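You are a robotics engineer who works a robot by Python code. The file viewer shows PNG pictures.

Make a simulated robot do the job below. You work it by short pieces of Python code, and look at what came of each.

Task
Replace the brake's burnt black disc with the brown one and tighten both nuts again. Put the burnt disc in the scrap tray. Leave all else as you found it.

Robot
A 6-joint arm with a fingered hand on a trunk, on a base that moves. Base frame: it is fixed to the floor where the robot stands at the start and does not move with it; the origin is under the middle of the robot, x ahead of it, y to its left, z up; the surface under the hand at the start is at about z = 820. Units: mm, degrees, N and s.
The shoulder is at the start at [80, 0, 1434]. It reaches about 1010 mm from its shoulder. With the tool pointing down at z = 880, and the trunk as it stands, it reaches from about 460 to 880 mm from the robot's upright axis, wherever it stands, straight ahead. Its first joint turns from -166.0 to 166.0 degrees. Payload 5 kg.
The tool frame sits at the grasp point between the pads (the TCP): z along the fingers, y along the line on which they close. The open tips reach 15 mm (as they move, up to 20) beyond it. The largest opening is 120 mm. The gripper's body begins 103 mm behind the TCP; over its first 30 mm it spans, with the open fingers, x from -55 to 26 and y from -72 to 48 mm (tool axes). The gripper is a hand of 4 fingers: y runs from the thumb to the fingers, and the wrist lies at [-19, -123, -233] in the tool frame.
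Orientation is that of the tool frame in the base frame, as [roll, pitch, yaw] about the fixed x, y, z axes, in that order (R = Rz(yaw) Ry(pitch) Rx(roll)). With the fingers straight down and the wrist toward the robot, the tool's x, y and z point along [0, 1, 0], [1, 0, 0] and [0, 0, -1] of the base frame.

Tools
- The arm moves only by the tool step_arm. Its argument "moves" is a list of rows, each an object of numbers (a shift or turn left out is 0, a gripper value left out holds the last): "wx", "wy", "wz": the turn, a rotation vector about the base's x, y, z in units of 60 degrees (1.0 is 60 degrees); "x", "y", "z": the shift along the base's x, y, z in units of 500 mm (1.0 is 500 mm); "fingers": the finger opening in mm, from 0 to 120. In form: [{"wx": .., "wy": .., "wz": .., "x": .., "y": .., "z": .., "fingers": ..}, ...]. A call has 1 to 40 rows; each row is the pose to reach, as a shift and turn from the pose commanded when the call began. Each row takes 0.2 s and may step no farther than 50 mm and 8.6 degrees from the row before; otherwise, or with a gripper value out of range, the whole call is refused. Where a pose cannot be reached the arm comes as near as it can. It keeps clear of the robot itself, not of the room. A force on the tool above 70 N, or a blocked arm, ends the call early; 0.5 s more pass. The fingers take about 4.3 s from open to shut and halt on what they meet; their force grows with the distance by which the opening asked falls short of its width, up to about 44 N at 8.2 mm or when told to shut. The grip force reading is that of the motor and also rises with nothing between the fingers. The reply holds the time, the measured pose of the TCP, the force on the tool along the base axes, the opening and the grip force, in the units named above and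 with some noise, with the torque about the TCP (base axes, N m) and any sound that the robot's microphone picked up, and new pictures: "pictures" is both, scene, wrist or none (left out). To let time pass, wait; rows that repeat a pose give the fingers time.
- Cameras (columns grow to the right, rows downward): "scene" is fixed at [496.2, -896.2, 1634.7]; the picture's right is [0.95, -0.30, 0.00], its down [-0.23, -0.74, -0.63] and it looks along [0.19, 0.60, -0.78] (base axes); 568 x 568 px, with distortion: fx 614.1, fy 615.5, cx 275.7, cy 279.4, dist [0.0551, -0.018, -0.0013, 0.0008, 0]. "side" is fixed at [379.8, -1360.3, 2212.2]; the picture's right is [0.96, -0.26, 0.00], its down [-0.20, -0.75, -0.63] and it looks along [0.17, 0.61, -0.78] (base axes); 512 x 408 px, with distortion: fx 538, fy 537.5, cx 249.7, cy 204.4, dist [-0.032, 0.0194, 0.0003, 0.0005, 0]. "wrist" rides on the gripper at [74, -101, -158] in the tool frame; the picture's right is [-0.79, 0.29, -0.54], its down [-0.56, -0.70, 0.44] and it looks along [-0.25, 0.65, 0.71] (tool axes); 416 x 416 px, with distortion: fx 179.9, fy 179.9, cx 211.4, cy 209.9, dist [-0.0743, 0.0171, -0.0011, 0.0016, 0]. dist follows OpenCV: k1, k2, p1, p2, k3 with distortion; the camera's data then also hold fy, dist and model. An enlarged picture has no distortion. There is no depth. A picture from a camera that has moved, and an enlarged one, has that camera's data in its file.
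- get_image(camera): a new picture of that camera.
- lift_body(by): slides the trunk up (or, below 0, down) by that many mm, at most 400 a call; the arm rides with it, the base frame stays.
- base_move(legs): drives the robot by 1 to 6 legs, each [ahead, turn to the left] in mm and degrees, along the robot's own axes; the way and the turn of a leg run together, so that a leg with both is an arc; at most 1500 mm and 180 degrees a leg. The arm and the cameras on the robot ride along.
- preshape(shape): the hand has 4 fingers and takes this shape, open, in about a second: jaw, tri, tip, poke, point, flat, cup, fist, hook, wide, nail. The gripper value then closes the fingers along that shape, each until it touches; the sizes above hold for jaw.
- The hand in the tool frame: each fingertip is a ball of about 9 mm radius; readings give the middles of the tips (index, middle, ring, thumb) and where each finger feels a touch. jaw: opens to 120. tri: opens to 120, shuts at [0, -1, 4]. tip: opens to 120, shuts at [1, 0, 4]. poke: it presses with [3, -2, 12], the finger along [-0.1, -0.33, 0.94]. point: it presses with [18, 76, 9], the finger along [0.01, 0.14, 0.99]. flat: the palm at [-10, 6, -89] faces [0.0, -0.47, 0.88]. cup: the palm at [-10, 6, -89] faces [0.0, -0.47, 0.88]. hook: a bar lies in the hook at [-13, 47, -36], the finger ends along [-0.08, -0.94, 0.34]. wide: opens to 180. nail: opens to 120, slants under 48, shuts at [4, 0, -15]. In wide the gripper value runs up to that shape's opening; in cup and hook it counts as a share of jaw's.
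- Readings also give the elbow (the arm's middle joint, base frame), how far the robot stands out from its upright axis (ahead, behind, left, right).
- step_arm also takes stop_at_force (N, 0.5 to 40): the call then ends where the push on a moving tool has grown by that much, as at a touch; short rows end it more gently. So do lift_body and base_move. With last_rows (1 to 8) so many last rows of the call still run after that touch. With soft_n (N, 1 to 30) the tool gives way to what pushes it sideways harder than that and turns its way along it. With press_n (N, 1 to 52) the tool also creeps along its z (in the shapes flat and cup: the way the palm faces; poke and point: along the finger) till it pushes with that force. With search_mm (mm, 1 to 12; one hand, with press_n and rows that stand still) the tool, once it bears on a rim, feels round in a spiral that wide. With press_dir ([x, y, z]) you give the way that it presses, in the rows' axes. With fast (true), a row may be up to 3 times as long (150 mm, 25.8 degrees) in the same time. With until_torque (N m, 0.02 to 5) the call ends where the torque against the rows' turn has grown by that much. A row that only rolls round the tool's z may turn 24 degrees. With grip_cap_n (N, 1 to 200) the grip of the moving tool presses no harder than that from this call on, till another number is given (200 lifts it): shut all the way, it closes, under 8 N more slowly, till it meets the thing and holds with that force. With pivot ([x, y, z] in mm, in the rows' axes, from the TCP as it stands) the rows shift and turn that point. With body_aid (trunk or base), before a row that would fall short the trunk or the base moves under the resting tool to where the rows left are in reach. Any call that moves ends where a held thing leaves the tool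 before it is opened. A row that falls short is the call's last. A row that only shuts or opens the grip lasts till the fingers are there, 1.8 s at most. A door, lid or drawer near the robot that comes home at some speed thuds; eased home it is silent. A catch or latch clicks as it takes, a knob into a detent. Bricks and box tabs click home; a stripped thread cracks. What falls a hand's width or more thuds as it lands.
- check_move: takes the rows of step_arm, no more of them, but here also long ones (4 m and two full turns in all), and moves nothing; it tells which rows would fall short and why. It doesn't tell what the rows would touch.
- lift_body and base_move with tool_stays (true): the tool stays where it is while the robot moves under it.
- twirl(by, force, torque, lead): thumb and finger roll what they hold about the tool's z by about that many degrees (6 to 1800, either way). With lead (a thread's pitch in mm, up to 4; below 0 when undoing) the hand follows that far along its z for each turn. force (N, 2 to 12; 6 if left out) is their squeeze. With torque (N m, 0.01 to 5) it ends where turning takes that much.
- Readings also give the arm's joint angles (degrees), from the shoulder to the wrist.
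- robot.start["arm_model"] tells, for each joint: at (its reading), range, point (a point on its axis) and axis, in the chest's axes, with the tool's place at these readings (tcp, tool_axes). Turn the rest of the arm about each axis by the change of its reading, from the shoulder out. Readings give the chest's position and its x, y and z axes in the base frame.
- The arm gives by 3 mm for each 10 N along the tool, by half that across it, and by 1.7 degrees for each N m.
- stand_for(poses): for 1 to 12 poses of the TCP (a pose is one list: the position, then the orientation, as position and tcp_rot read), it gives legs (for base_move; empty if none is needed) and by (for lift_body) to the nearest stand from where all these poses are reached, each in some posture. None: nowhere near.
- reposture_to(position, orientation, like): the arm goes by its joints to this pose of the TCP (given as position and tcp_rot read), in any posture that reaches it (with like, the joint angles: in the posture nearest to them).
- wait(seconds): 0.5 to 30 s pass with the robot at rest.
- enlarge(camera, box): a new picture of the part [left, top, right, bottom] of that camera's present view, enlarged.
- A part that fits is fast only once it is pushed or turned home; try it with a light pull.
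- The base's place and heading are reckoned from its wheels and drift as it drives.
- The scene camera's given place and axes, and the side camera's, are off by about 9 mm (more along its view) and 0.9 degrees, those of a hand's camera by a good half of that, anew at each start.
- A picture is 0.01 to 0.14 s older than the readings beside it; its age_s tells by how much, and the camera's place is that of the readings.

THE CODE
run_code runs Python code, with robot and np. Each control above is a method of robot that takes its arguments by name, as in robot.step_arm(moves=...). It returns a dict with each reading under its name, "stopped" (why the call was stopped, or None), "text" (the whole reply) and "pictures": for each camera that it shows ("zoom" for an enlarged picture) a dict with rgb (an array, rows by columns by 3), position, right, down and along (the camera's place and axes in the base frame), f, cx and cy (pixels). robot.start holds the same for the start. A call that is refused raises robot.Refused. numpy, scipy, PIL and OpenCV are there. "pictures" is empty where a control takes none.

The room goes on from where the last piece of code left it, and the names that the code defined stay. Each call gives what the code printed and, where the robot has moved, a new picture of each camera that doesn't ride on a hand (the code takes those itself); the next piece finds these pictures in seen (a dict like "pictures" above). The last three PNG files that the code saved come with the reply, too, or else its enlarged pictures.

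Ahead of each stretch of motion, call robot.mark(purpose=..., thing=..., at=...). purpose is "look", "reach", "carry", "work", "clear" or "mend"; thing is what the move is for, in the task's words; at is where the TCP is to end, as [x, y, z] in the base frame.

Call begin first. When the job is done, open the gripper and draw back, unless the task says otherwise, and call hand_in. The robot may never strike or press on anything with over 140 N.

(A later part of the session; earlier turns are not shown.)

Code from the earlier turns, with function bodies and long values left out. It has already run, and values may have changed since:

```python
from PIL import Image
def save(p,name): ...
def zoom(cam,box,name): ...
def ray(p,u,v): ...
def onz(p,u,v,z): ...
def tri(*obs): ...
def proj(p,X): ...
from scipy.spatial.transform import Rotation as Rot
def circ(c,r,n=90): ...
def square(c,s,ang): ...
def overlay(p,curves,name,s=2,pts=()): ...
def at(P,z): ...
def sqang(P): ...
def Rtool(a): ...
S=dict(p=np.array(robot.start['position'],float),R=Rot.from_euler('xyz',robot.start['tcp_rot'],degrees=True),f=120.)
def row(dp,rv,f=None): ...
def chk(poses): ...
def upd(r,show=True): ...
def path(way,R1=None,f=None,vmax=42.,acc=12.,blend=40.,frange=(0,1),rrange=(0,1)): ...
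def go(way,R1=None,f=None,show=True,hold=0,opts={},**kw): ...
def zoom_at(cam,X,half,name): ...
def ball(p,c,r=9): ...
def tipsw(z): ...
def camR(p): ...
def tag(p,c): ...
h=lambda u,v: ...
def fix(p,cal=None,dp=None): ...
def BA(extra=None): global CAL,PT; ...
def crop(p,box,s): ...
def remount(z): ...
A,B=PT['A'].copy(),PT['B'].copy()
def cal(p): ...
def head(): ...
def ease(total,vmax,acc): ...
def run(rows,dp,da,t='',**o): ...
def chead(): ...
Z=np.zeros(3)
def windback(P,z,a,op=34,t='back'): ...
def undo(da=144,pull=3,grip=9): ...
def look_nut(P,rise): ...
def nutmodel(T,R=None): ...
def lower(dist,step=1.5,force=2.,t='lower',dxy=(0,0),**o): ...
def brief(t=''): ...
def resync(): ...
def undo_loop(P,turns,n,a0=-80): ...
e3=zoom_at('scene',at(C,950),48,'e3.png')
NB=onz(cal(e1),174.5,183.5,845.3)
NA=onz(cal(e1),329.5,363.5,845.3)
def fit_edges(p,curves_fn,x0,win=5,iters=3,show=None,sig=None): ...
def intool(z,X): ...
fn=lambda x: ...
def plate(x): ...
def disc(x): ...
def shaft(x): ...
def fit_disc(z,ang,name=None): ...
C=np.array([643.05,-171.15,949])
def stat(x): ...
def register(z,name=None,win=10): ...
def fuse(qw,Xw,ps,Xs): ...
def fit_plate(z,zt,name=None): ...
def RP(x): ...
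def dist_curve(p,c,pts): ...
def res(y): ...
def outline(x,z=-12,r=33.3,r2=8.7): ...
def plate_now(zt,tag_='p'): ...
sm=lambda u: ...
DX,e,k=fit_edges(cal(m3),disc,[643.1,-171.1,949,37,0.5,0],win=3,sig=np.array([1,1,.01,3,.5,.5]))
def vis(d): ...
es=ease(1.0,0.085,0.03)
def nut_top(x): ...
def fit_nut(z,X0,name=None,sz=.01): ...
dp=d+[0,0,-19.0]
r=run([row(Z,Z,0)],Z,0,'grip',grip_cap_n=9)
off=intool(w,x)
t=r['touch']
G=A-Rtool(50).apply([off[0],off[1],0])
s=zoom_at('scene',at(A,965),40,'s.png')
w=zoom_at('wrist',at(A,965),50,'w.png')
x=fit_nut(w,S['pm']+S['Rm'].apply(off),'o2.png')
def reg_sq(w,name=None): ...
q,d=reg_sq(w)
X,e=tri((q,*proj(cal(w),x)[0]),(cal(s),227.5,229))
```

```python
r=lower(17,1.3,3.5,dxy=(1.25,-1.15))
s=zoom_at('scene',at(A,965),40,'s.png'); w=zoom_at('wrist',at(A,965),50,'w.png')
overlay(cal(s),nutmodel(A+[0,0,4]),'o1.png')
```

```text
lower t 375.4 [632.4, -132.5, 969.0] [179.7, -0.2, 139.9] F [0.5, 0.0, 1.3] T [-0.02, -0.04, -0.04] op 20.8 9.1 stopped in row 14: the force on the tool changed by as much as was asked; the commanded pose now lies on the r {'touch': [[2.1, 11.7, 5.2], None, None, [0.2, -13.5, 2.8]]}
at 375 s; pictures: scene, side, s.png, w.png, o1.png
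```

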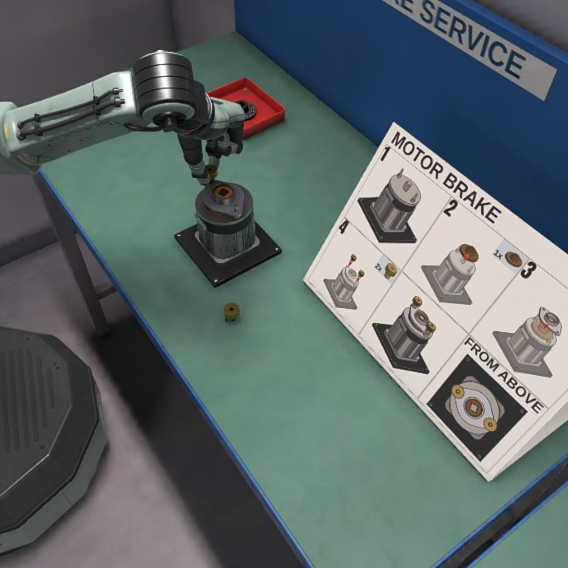

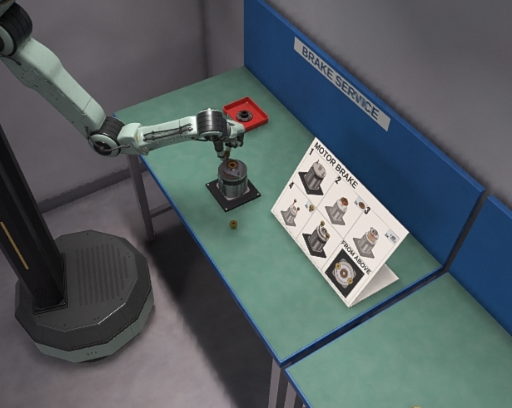

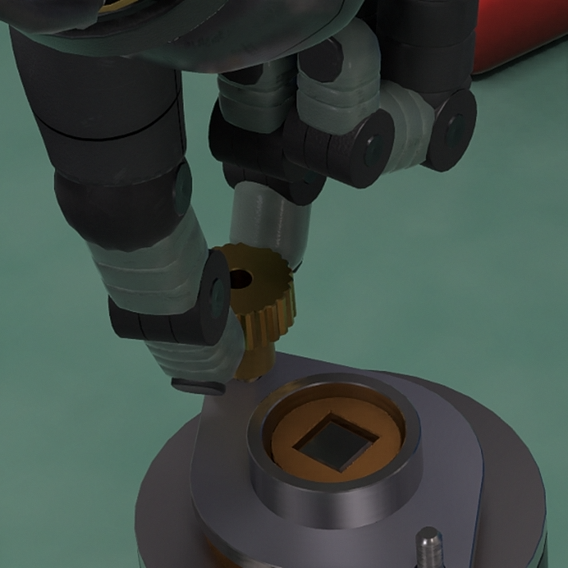

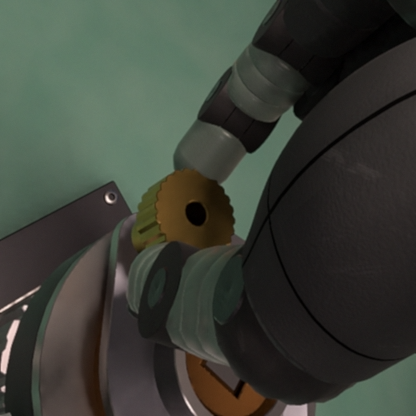

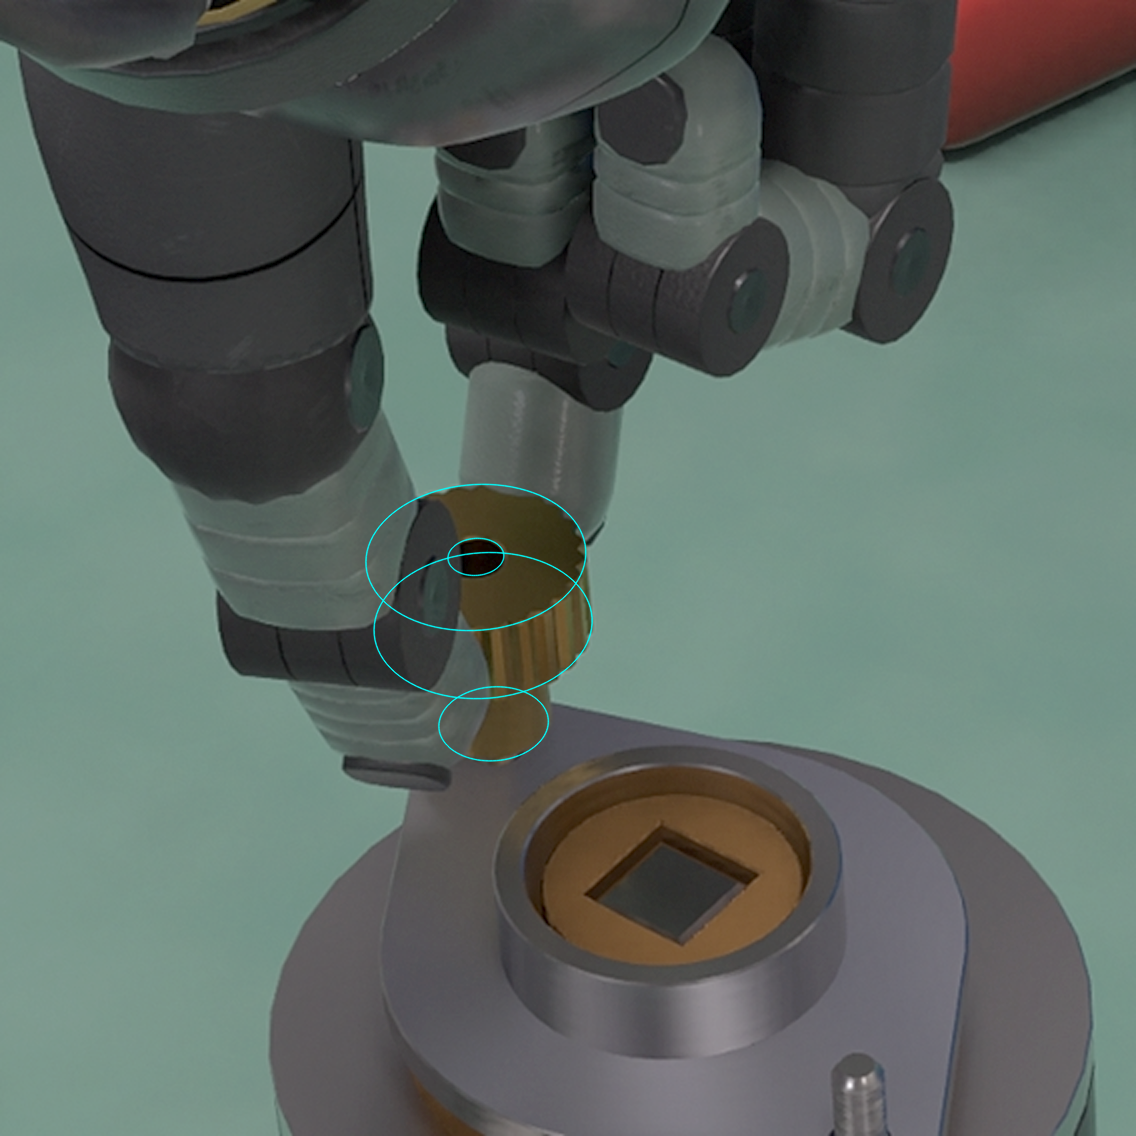

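```python
S['p'][:2]=[632.7,-132.2]
robot.mark(purpose='work',thing='far nut',at=[631.5,-132.7,966.5])
pv=S['R'].apply([0.5,-1.1,0]); da=-130
dp=pv-Rot.from_rotvec([0,0,da],degrees=True).apply(pv)
rows=[row(Z,[0,0,a]) for a in ease(da,8,3)]
r=run(rows+[rows[-1]],dp,da,'start',press_n=2.5,pivot=[float(v) for v in pv])
onA=130/360
def doup(da=-144,grip=9,tq=0.12,press=None,v=11):
    run([row(Z,Z,0)],Z,0,'grip',grip_cap_n=grip)
    rows=[row(Z,[0,0,a]) for a in ease(da,v,4)]
    o={} if press is None else dict(press_n=press)
    h0=head(); r=run(rows,Z,da,'roll',until_torque=tq,**o)
    return r,(h0-head())/360
for i in range(2):
    if r['stopped']: break
    windback(A,969.5,62); r,dt=doup(press=2 if i==0 else None); onA+=dt
print(onA)
d1,d2=look_nut(A,4-onA)
```

```text
start t 379.6 [630.7, -133.3, 969.4] [179.9, 0.0, 9.8] F [0.7, 0.9, 1.3] T [0.0, 0.02, 0.01] op 21.4 9.6  {'touch': [[2.5, 11.0, 4.1], None, None, [1.1, -13.2, 3.0]]}
open t 381.1 [632.3, -134.4, 967.4] [179.8, 0.1, 9.8] F [0.2, 0.11, 0.84] T [0.01, 0.0, -0.01] op 34.0 0.0  {}
back t 383.8 [630.8, -132.3, 969.4] [179.9, 0.3, 151.9] F [0.4, -0.3, -0.1] T [0.0, -0.03, 0.02] op 33.5 0.1  {}
grip t 385.3 [630.9, -131.8, 969.2] [179.9, 0.1, 151.7] F [0.4, 0.66, 0.02] T [0.04, 0.01, 0.01] op 19.8 8.9  {'touch': [[0.7, 12.3, 5.8], None, None, [1.1, -12.1, 3.4]]}
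roll t 388.6 [633.2, -133.0, 969.4] [179.9, 0.0, 7.5] F [1.3, -1.0, 1.0] T [-0.03, 0.02, 0.0] op 19.5 8.9  {'touch': [[1.7, 12.5, 5.3], None, None, [0.9, -12.7, 2.9]]}
open t 390.1 [630.2, -133.0, 968.1] [180.0, 0.2, 7.8] F [1.03, -0.68, 1.04] T [-0.01, 0.03, 0.01] op 37.0 0.0  {}
back t 392.7 [632.2, -132.7, 969.4] [179.9, 0.4, 152.0] F [0.1, 0.3, 0.5] T [0.0, -0.01, 0.0] op 36.8 0.1  {}
grip t 394.2 [631.4, -132.5, 969.2] [179.8, 0.1, 151.9] F [-0.03, 0.28, 0.04] T [0.02, 0.0, -0.04] op 22.9 4.9  {'touch': [[0.8, 13.6, 5.3], None, None, [-0.3, -12.3, 3.8]]}
roll t 397.5 [633.2, -132.3, 969.5] [179.8, -0.2, 8.1] F [2.5, -0.6, 0.2] T [0.01, -0.02, 0.01] op 23.2 9.1  {'touch': [[-0.1, 13.4, 5.2], None, None, [0.9, -11.7, 3.5]]}
1.1611111111111112
at 398 s; pictures: scene, side, d2.png, o1.png, o2.png
```

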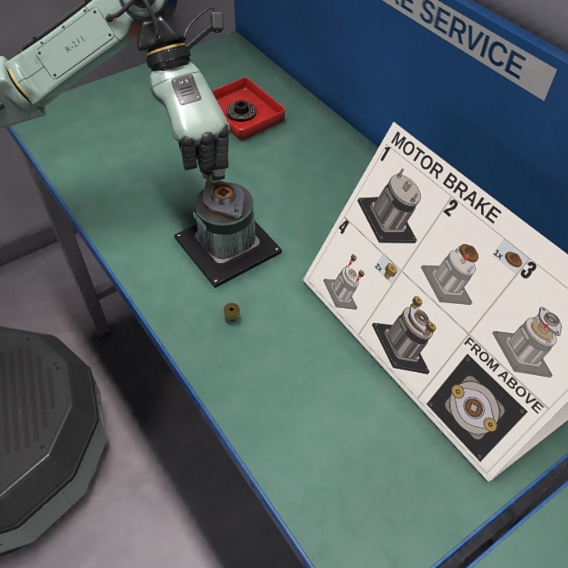

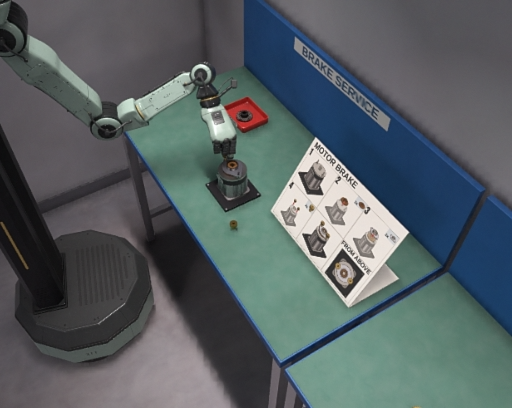

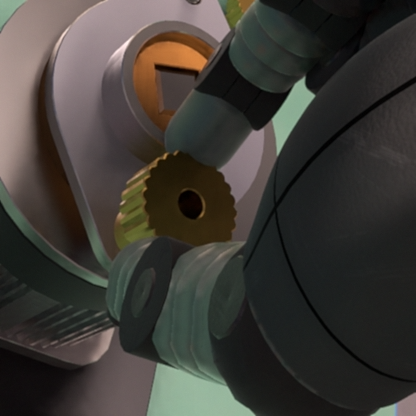

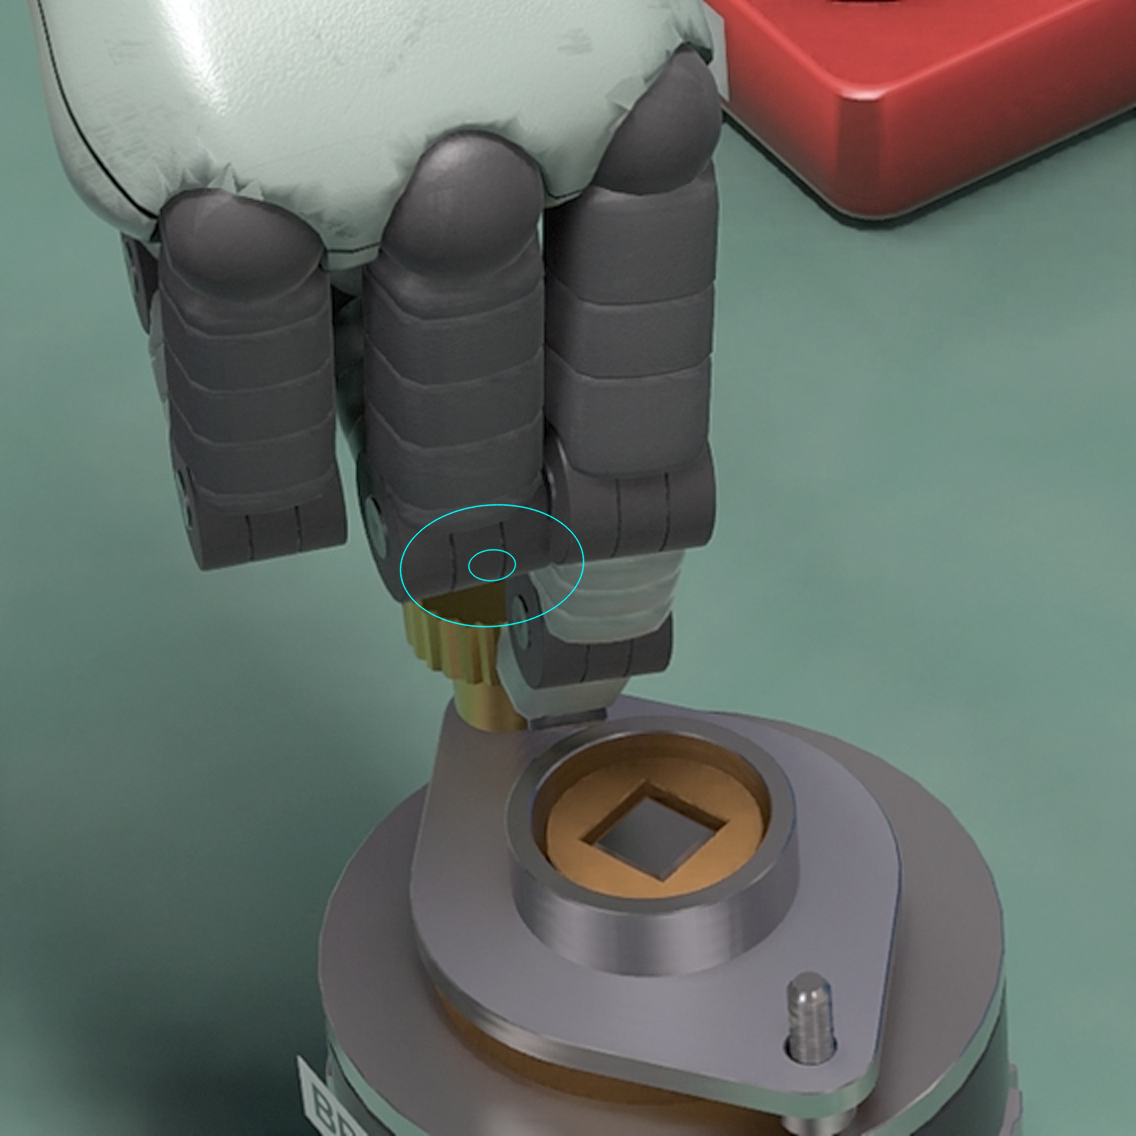

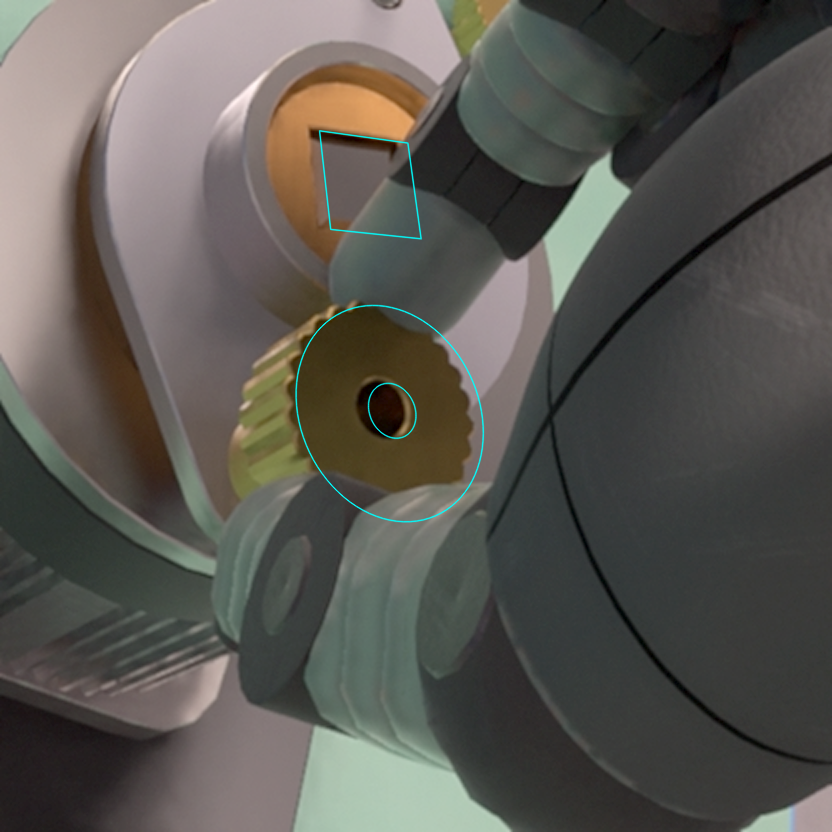

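```python
for i in range(6):
    r=windback(A+[0.3,0,0],968.8,62)
    if r['stopped']: break
    r,dt=doup(); onA+=dt; print('   on',round(onA,2))
    if r['stopped']: break
s=zoom_at('scene',at(C,950),48,'s.png')
e3A=e3
Image.fromarray(np.hstack([crop(s,[110,125,230,275],5)])).save('o2.png')
overlay(cal(s),nutmodel(A+[0,0,4-onA]),'o1.png')
```

```text
open t 399.0 [633.0, -132.7, 969.6] [179.8, 0.0, 7.7] F [0.71, 0.06, -0.49] T [-0.01, -0.01, 0.0] op 33.8 0.1  {}
back t 401.7 [632.5, -133.1, 968.7] [179.8, 0.3, 152.3] F [-0.5, -0.4, 0.1] T [0.0, -0.04, -0.02] op 34.1 0.1  {}
grip t 403.2 [632.5, -132.7, 968.3] [179.9, 0.3, 151.9] F [0.33, 0.46, -0.01] T [0.02, 0.0, -0.07] op 22.2 3.9  {'touch': [[1.2, 12.4, 4.3], None, None, [-0.4, -12.8, 2.4]]}
roll t 406.6 [632.9, -133.6, 969.6] [179.6, -0.1, 7.9] F [-2.0, -0.3, 0.5] T [0.04, 0.03, 0.02] op 20.0 8.3  {'touch': [[2.1, 12.6, 5.1], None, None, [1.4, -13.1, 2.7]]}
   on 1.56
open t 408.1 [633.4, -133.7, 969.6] [179.7, 0.1, 8.1] F [-0.54, -0.08, -0.1] T [-0.02, -0.03, -0.02] op 33.4 0.1  {}
back t 410.8 [632.5, -133.0, 968.1] [179.6, 0.0, 152.1] F [0.6, 0.0, -0.2] T [0.01, 0.03, 0.01] op 33.6 0.1  {}
grip t 412.3 [632.5, -132.6, 967.8] [179.8, 0.1, 152.0] F [0.62, 0.65, 0.3] T [0.03, 0.0, 0.03] op 19.9 8.5  {'touch': [[1.1, 10.8, 5.2], None, None, [1.0, -12.8, 3.3]]}
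roll t 415.6 [632.2, -133.4, 967.1] [179.7, -0.2, 7.6] F [-0.6, -2.6, 0.1] T [0.01, -0.02, 0.07] op 19.0 8.8  {'touch': [[2.4, 13.1, 7.3], None, None, [1.2, -12.0, 2.4]]}
   on 1.96
open t 417.3 [632.0, -132.8, 969.1] [179.8, 0.0, 7.9] F [-0.12, -0.9, -0.57] T [-0.03, 0.0, 0.02] op 34.0 0.0  {}
back t 419.9 [633.1, -132.8, 967.6] [-179.9, 0.1, 152.3] F [0.6, -0.2, -0.8] T [0.03, 0.04, 0.04] op 33.8 0.1  {}
grip t 421.4 [633.1, -132.3, 967.2] [-179.9, -0.2, 152.2] F [0.49, 0.45, 0.09] T [0.04, -0.04, 0.0] op 19.5 8.6  {'touch': [[0.9, 12.9, 5.0], None, None, [1.1, -12.7, 3.3]]}
roll t 424.9 [631.6, -133.7, 968.1] [179.9, -0.1, 7.8] F [1.0, -2.7, -0.7] T [-0.01, -0.06, 0.07] op 20.9 9.3  {'touch': [[1.4, 14.0, 8.0], None, None, [1.1, -13.0, 3.4]]}
   on 2.36
open t 426.4 [633.1, -132.5, 967.8] [180.0, -0.1, 7.9] F [0.5, -0.85, -0.13] T [0.0, -0.01, -0.02] op 36.9 0.0  {}
back t 429.0 [631.9, -132.9, 968.6] [179.9, 0.2, 152.2] F [-0.4, 0.5, 0.7] T [0.0, 0.01, 0.02] op 36.0 0.1  {}
grip t 430.5 [631.6, -132.6, 968.3] [179.8, 0.1, 152.0] F [0.04, -0.04, 0.1] T [-0.01, -0.01, 0.05] op 22.9 8.6  {'touch': [[0.2, 12.4, 5.0], None, None, [-0.2, -13.8, 3.1]]}
roll t 434.0 [631.5, -133.3, 968.4] [179.9, -0.1, 8.1] F [2.4, -1.6, 0.3] T [-0.06, 0.03, 0.02] op 22.6 4.0  {'touch': [[-0.3, 12.6, 4.6], None, None, [0.1, -13.8, 3.5]]}
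   on 2.76
open t 435.5 [630.6, -132.5, 969.5] [180.0, 0.0, 8.1] F [0.53, -0.37, -0.41] T [0.0, -0.01, 0.01] op 34.5 0.0  {}
back t 438.3 [631.2, -132.7, 968.9] [179.6, -0.1, 152.0] F [0.4, 0.0, -1.5] T [0.0, -0.01, 0.0] op 32.0 0.1  {}
grip t 439.6 [632.3, -132.0, 966.9] [179.7, -0.2, 151.9] F [0.09, 0.13, 0.12] T [-0.02, 0.0, -0.01] op 21.5 9.0  {'touch': [[0.5, 12.5, 5.1], None, None, [-1.4, -13.1, 2.7]]}
roll t 443.1 [632.8, -132.0, 967.1] [179.8, 0.2, 7.8] F [2.2, -0.7, -0.3] T [-0.01, -0.06, 0.09] op 20.5 9.4  {'touch': [[3.5, 14.8, 8.2], None, None, [-1.1, -12.0, 3.3]]}
   on 3.16
open t 444.6 [631.7, -133.4, 968.8] [179.7, 0.3, 7.9] F [0.89, -0.14, -0.35] T [0.0, 0.0, -0.02] op 35.4 0.0  {}
back t 447.3 [632.3, -133.1, 968.8] [179.9, 0.3, 152.1] F [0.3, -0.8, 0.9] T [0.0, -0.01, -0.01] op 34.9 0.1  {}
grip t 448.8 [631.5, -132.6, 967.9] [179.9, 0.2, 151.8] F [0.12, 0.6, 0.08] T [0.04, -0.02, 0.01] op 18.6 9.1  {'touch': [[0.5, 12.1, 5.5], None, None, [1.0, -13.3, 3.0]]}
roll t 452.3 [630.8, -133.1, 968.0] [179.9, 0.1, 8.1] F [2.8, -1.6, 0.4] T [-0.05, -0.05, 0.05] op 18.2 9.3  {'touch': [[1.3, 13.0, 7.1], None, None, [0.4, -13.0, 2.5]]}
   on 3.56
at 452 s; pictures: scene, side, s.png, o2.png, o1.png
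```

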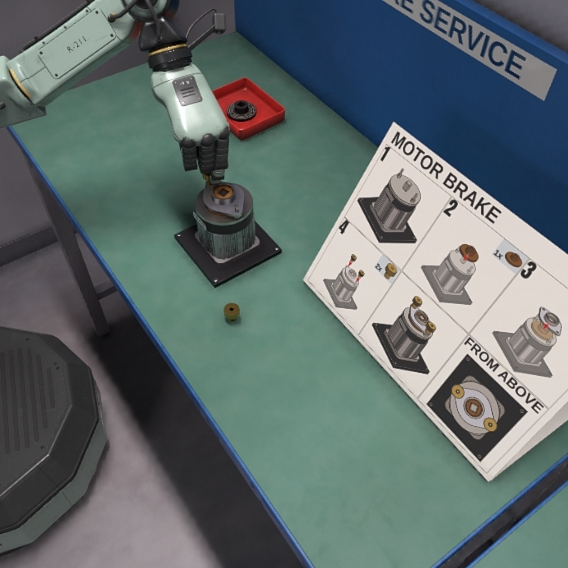

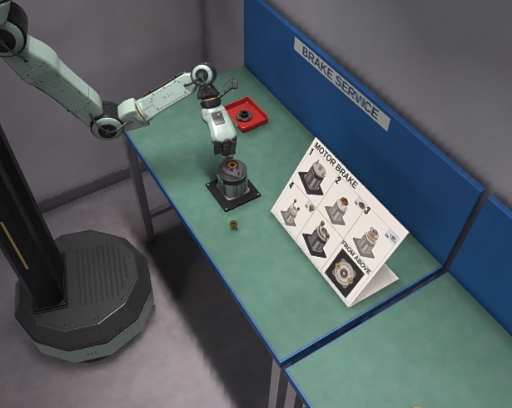

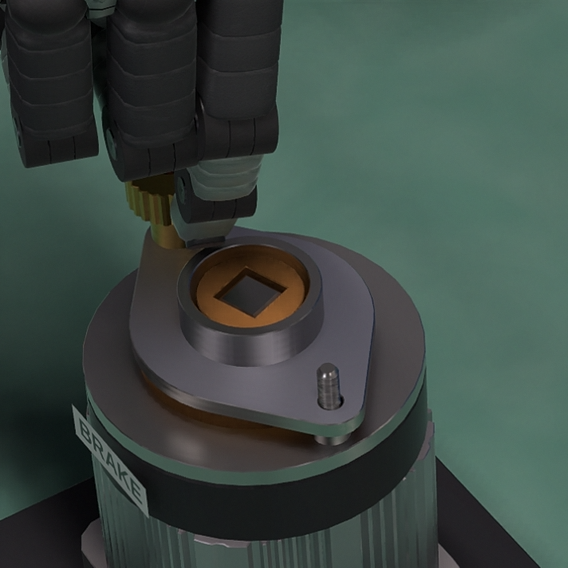

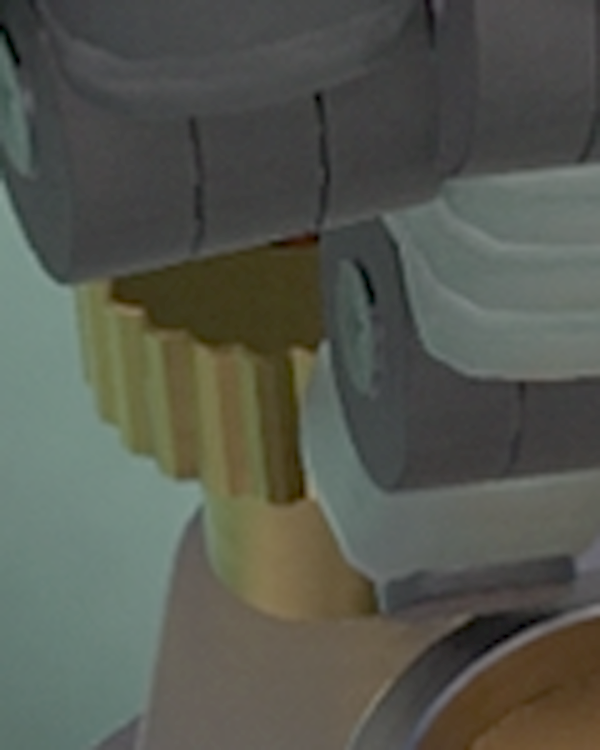

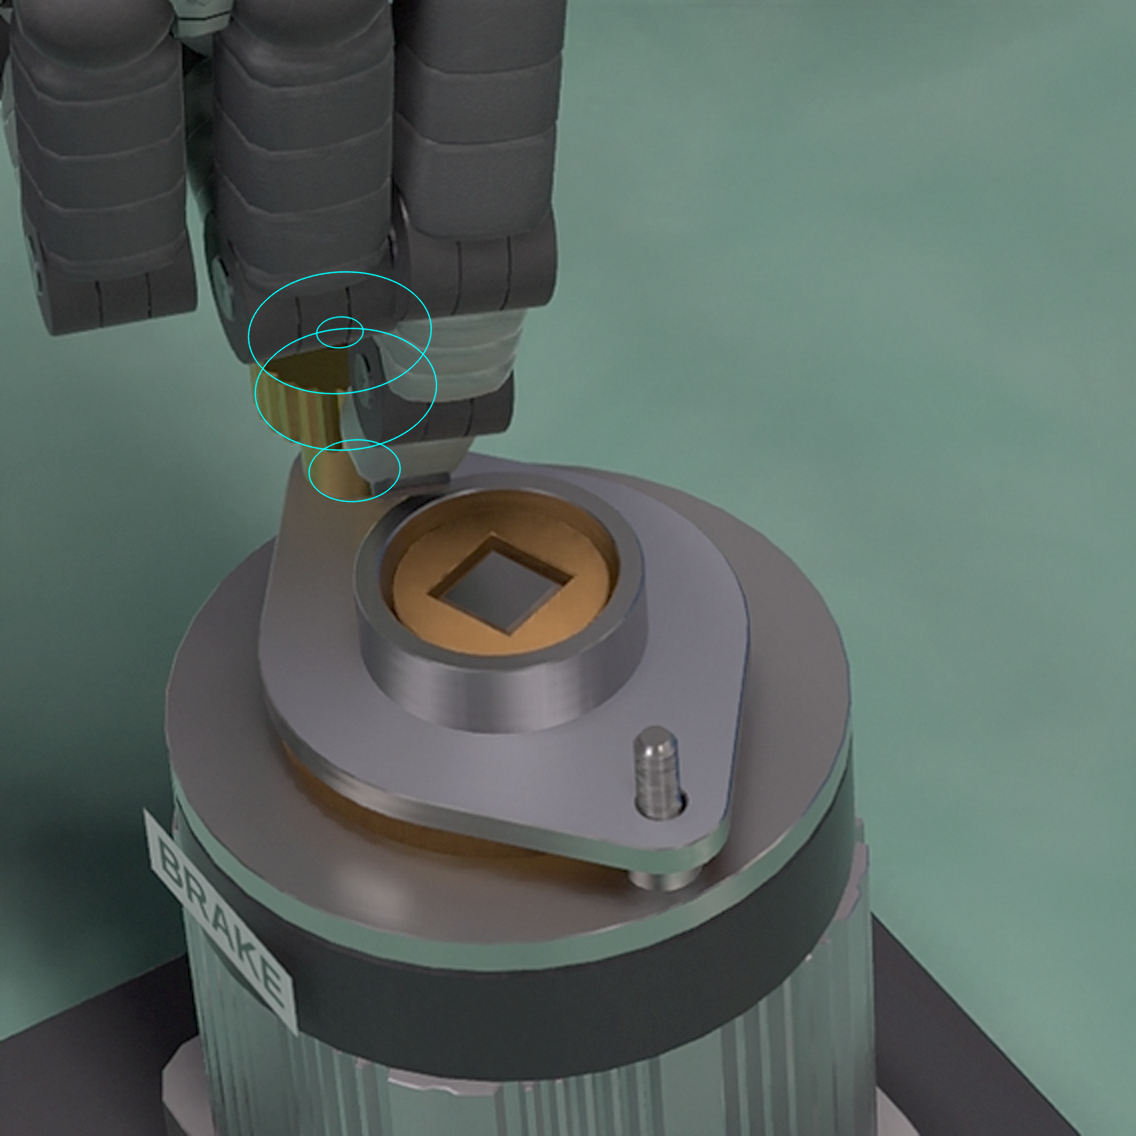

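```python
def windback2(P,z,a,zc=None,op=34):
    run([row(Z,Z,op)],Z,0,'open'); S['p'][2]=S['pm'][2]
    dp=at(P,z)-S['p']; da=a-chead(); d0=dp.copy()
    if zc is not None: d0[2]=zc-S['p'][2]
    es=ease(da,16,6); rows=[row(d0,[0,0,x]) for x in es]
    if zc is not None: rows[-1]=row((dp+d0)/2,[0,0,da]); rows.append(row(dp,[0,0,da]))
    return run(rows,dp,da,'back')
for i in range(4):
    r=windback2(A+[0.3,0,0],965.5,54,zc=969.3 if i==0 else None)
    if r['stopped']: break
    r,dt=doup(da=-80,grip=18,tq=0.15,v=5); onA+=dt; print('   on',round(onA,2))
    if r['stopped']: break
print(r['text'])
s=zoom_at('scene',at(C,950),48,'s.png'); w=zoom_at('wrist',at(A,960),42,'w.png')
overlay(cal(s),nutmodel(A),'o1.png')
```

```text
open t 454.0 [632.5, -133.3, 967.4] [179.9, 0.1, 8.0] F [0.86, -0.58, 0.54] T [0.01, -0.05, -0.02] op 34.1 0.1  {}
back t 456.8 [631.4, -133.1, 965.7] [179.9, 0.0, 143.8] F [-0.4, -0.2, 0.3] T [0.05, 0.01, -0.02] op 34.0 0.0  {}
grip t 458.3 [631.6, -133.0, 965.2] [-179.9, 0.1, 143.6] F [-0.03, -0.29, 0.08] T [0.02, 0.0, -0.03] op 20.2 18.0  {'touch': [[0.9, 12.7, 5.5], None, None, [-0.6, -13.4, 2.3]]}
roll t 462.1 [632.3, -132.5, 965.2] [180.0, -0.2, 63.8] F [0.7, 0.1, 0.1] T [-0.03, -0.02, 0.03] op 19.1 8.3  {'touch': [[1.8, 13.0, 4.4], None, None, [0.0, -12.6, 3.1]]}
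   on 3.78
open t 463.8 [632.2, -132.5, 965.2] [180.0, -0.1, 63.9] F [0.32, -0.22, 0.16] T [0.01, 0.02, 0.01] op 33.0 0.1  {}
back t 465.6 [632.8, -132.0, 966.7] [179.7, 0.1, 143.9] F [-0.4, -0.1, -0.2] T [0.01, -0.01, -0.02] op 32.9 0.0  {}
grip t 467.1 [633.1, -132.1, 968.3] [179.6, 0.1, 143.8] F [0.61, 0.26, 0.02] T [0.02, -0.04, -0.03] op 18.7 18.3  {'touch': [[2.3, 11.1, 4.9], None, None, [1.4, -13.6, 3.4]]}
roll t 470.9 [632.9, -135.1, 966.7] [179.6, 0.1, 63.8] F [1.7, -2.4, 0.6] T [0.0, -0.04, 0.01] op 18.8 17.9  {'touch': [[2.7, 10.8, 4.8], None, None, [3.2, -12.9, 2.8]]}
   on 4.01
open t 472.4 [632.6, -132.9, 967.9] [180.0, 0.2, 64.0] F [0.65, -0.74, -0.42] T [0.02, -0.02, 0.01] op 36.4 0.1  {}
back t 474.3 [631.0, -132.8, 963.0] [179.8, 0.3, 144.0] F [0.2, 0.0, 0.5] T [0.0, 0.01, 0.0] op 36.6 0.0  {}
grip t 475.8 [631.9, -131.4, 963.3] [179.8, 0.2, 143.9] F [-0.06, 0.22, 0.31] T [0.04, 0.0, 0.06] op 22.4 18.1  {'touch': [[0.3, 12.1, 5.1], None, None, [0.0, -13.2, 3.7]]}
roll t 479.6 [632.3, -132.2, 962.9] [179.8, -0.2, 63.8] F [0.6, 3.4, -0.6] T [0.01, -0.01, 0.08] op 20.0 17.9  {'touch': [[-0.6, 11.5, 5.3], None, None, [-1.4, -13.0, 2.5]]}
   on 4.23
open t 481.1 [631.5, -133.2, 964.0] [179.9, -0.2, 63.8] F [0.35, 1.11, -0.49] T [0.0, 0.01, -0.01] op 35.8 0.1  {}
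back t 482.9 [632.0, -132.5, 966.0] [-179.9, 0.1, 144.1] F [0.2, -0.5, 0.3] T [0.0, 0.0, -0.02] op 35.8 0.0  {}
grip t 484.6 [633.4, -131.4, 967.0] [-179.9, 0.0, 143.9] F [0.88, 0.62, 0.13] T [0.01, -0.04, -0.05] op 19.7 17.5  {'touch': [[2.1, 11.0, 5.2], None, None, [-0.3, -13.0, 3.1]]}
roll t 486.9 [633.4, -131.2, 966.8] [179.8, -0.2, 117.6] F [1.6, 1.2, -0.1] T [0.05, -0.05, 0.19] op 18.5 18.1 stopped in row 7: the torque grew by the amount asked; the commanded pose is now the measured one {'touch': [[1.3, 10.7, 4.5], None, None, [-0.8, -13.0, 2.8]]}
   on 4.3
time: 486.9
position: [633.4, -131.2, 966.8]
tcp_rot: [179.8, -0.2, 117.6]
force: [1.6, 1.2, -0.1]
torque: [0.05, -0.05, 0.19]
opening: 18.5
grip_force: 18.1
shape: tip
fingertips: [[2.6, 17.2, 5.2], [-11.6, -3.0, -69.7], [-33.7, -5.3, -78.6], [-2.4, -19.9, 2.7]]
touch: [[1.3, 10.7, 4.5], -, -, [-0.8, -13.0, 2.8]]
joint angles: [24.6, 20.8, 0.0, 98.2, 28.8, -93.7, -43.8]
elbow: [245.8, -75.5, 1067.9]
joints allow a turn about the tool's z of: [120.0, -50.0]
trunk travel left (down, up): [-713.0, 127.0]
robot x, y, heading: [-1.4, -3.7, -0.3]
stands out: [696.0, 296.0, 338.0, 338.0]
chest position: [0.5, 1.4, 1433.6]
chest axes: [[1.0, -0.0002, -0.0003], [0.0002, 1.0, -0.0001], [0.0003, 0.0001, 1.0]]
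stopped in row 7: the torque grew by the amount asked; the commanded pose is now the measured one
at 487 s; pictures: scene, side, s.png, w.png, o1.png
```

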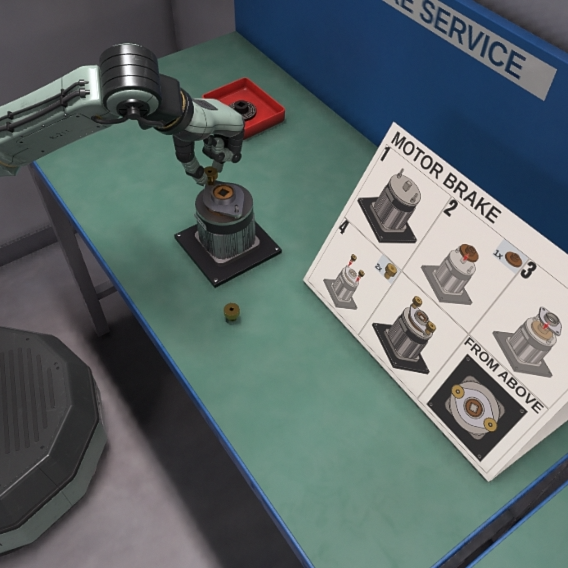

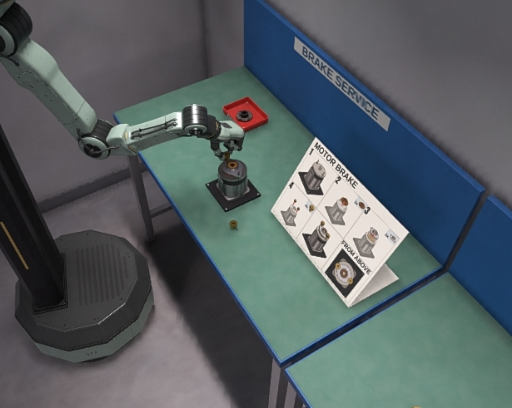

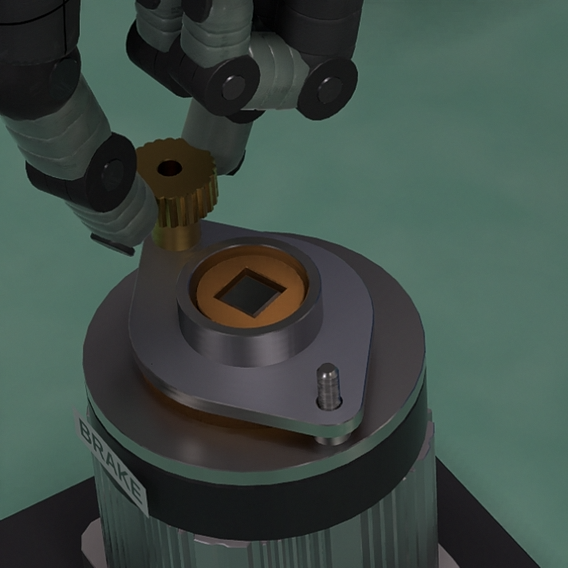

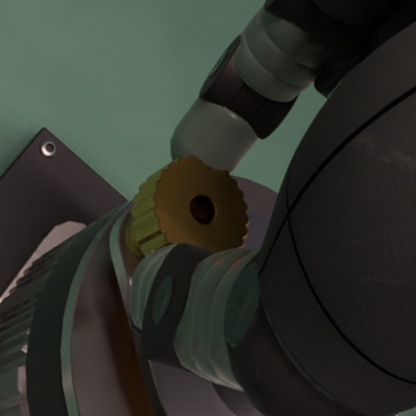

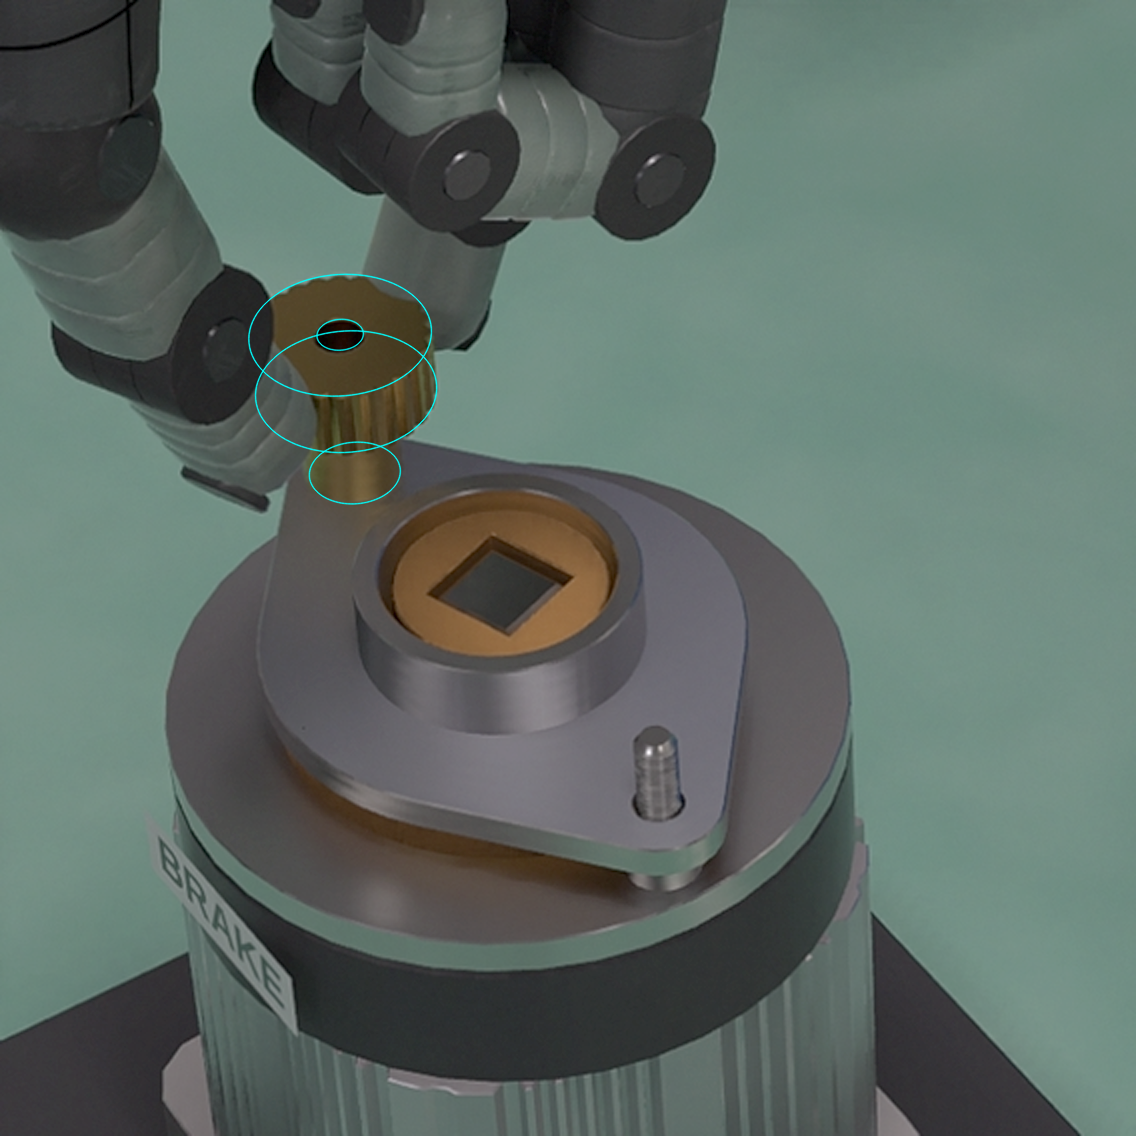

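```python
sA=zoom_at('scene',at(A,958),24,'s0.png')
r=run([row(Z,[0,0,-1.5*(k+1)]) for k in range(5)]+[row(Z,[0,0,-7.5])],Z,-7.5,'snug',until_torque=0.08); print(r['fingertips'])
sB=zoom_at('scene',at(A,958),24,'s1.png')
Image.fromarray(np.hstack([crop(sA,[100,150,380,430],2),crop(sB,[100,150,380,430],2)])).save('o1.png')
```

```text
snug t 489.1 [632.7, -131.9, 965.4] [179.7, -0.1, 110.8] F [0.9, -1.5, 1.8] T [0.0, 0.0, 0.23] op 18.5 17.8 stopped in row 6: the torque grew by the amount asked; the commanded pose is now the measured one {'touch': [[0.6, 10.3, 5.5], None, None, [0.4, -13.4, 3.0]]}
[[2.6, 17.2, 5.2], [-11.6, -3.0, -69.7], [-33.7, -5.3, -78.6], [-0.6, -20.9, 2.7]]
at 489 s; pictures: scene, side, s0.png, s1.png, o1.png
```

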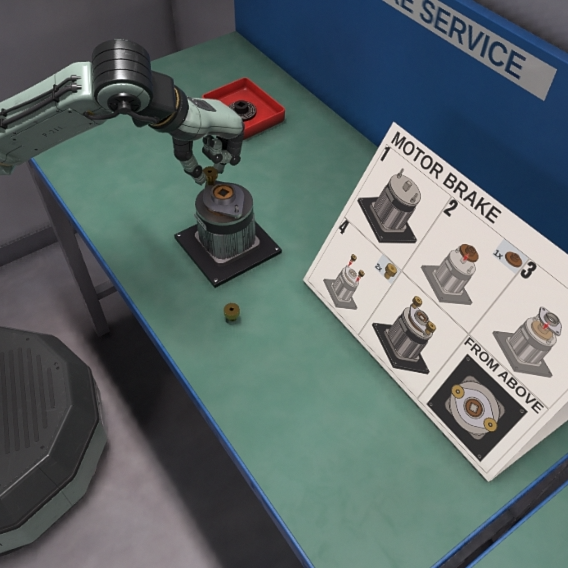

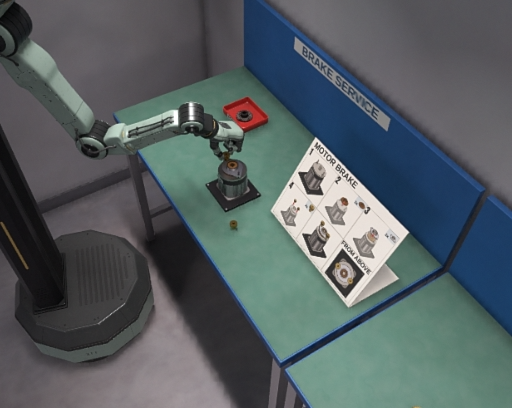

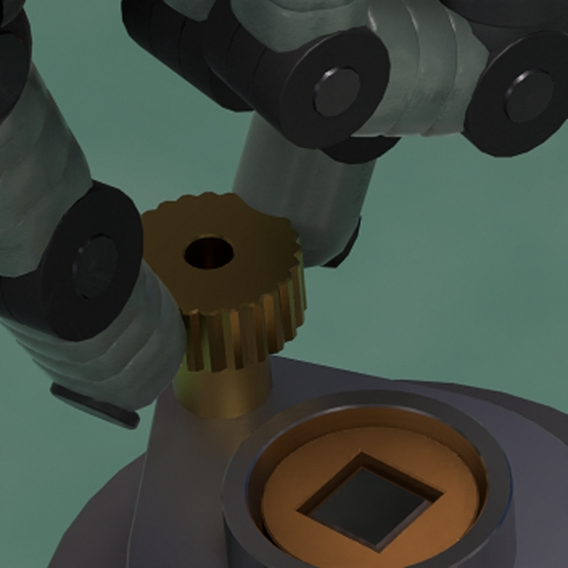

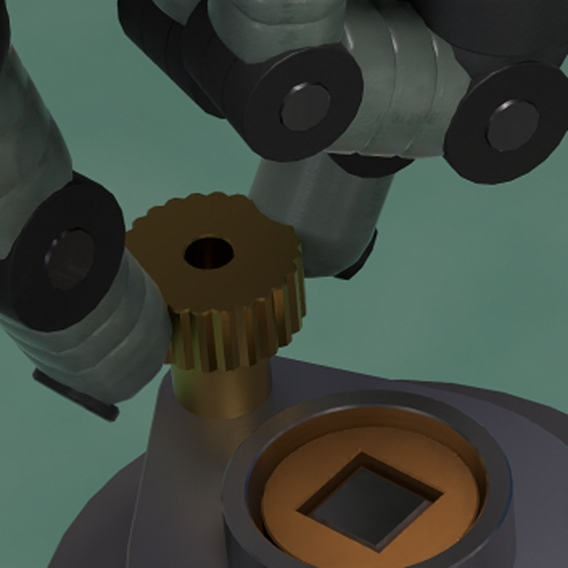

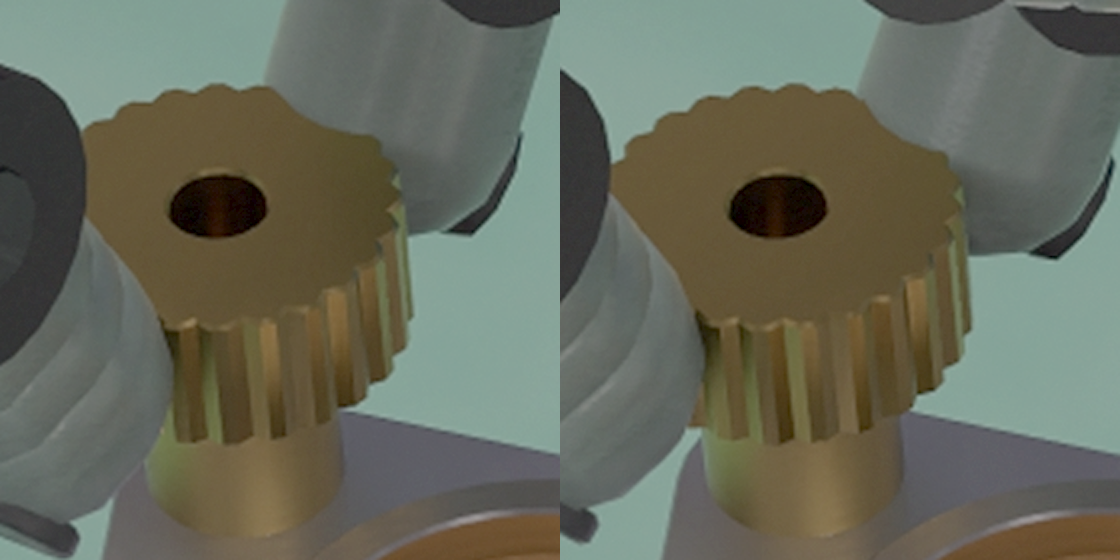

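```python
robot.mark(purpose='clear',thing='far nut',at=[632,-132,1005])
run([row(Z,Z,38)],Z,0,'open'); S['p']=(S['pm']+[632.2,-132.4,965.5])/2; S['R']=S['Rm']
robot.mark(purpose='reach',thing='near nut',at=[609,-325.5,845.5])
G=NB-Rtool(17).apply([0.6,-0.6,0])
go([at(S['p'],1010),at(G,1000),at(G,864)],Rtool(17),vmax=28,acc=6,blend=35,hold=1,show=False); brief('reach')
w=zoom_at('wrist',NB,42,'w.png'); x=fit_nut(w,NB,'o2.png')
s=zoom_at('scene',at(C,950),40,'s.png')
```

```text
open t 490.8 [632.4, -131.5, 965.2] [179.7, -0.1, 110.4] F [0.4, -0.14, 0.27] T [0.01, -0.02, 0.0] op 38.5 0.0  {}
reach t 494.6 [608.9, -326.4, 862.7] [-179.9, 0.0, 106.9] F [0.7, -0.1, -0.4] T [-0.01, -0.01, -0.01] op 38.8 0.0  {}
[ 606.32 -326.08  845.3 ] 0.73 126 [ 1.06 -2.34 17.4 ]
at 495 s; pictures: scene, side, w.png, o2.png, s.png
```

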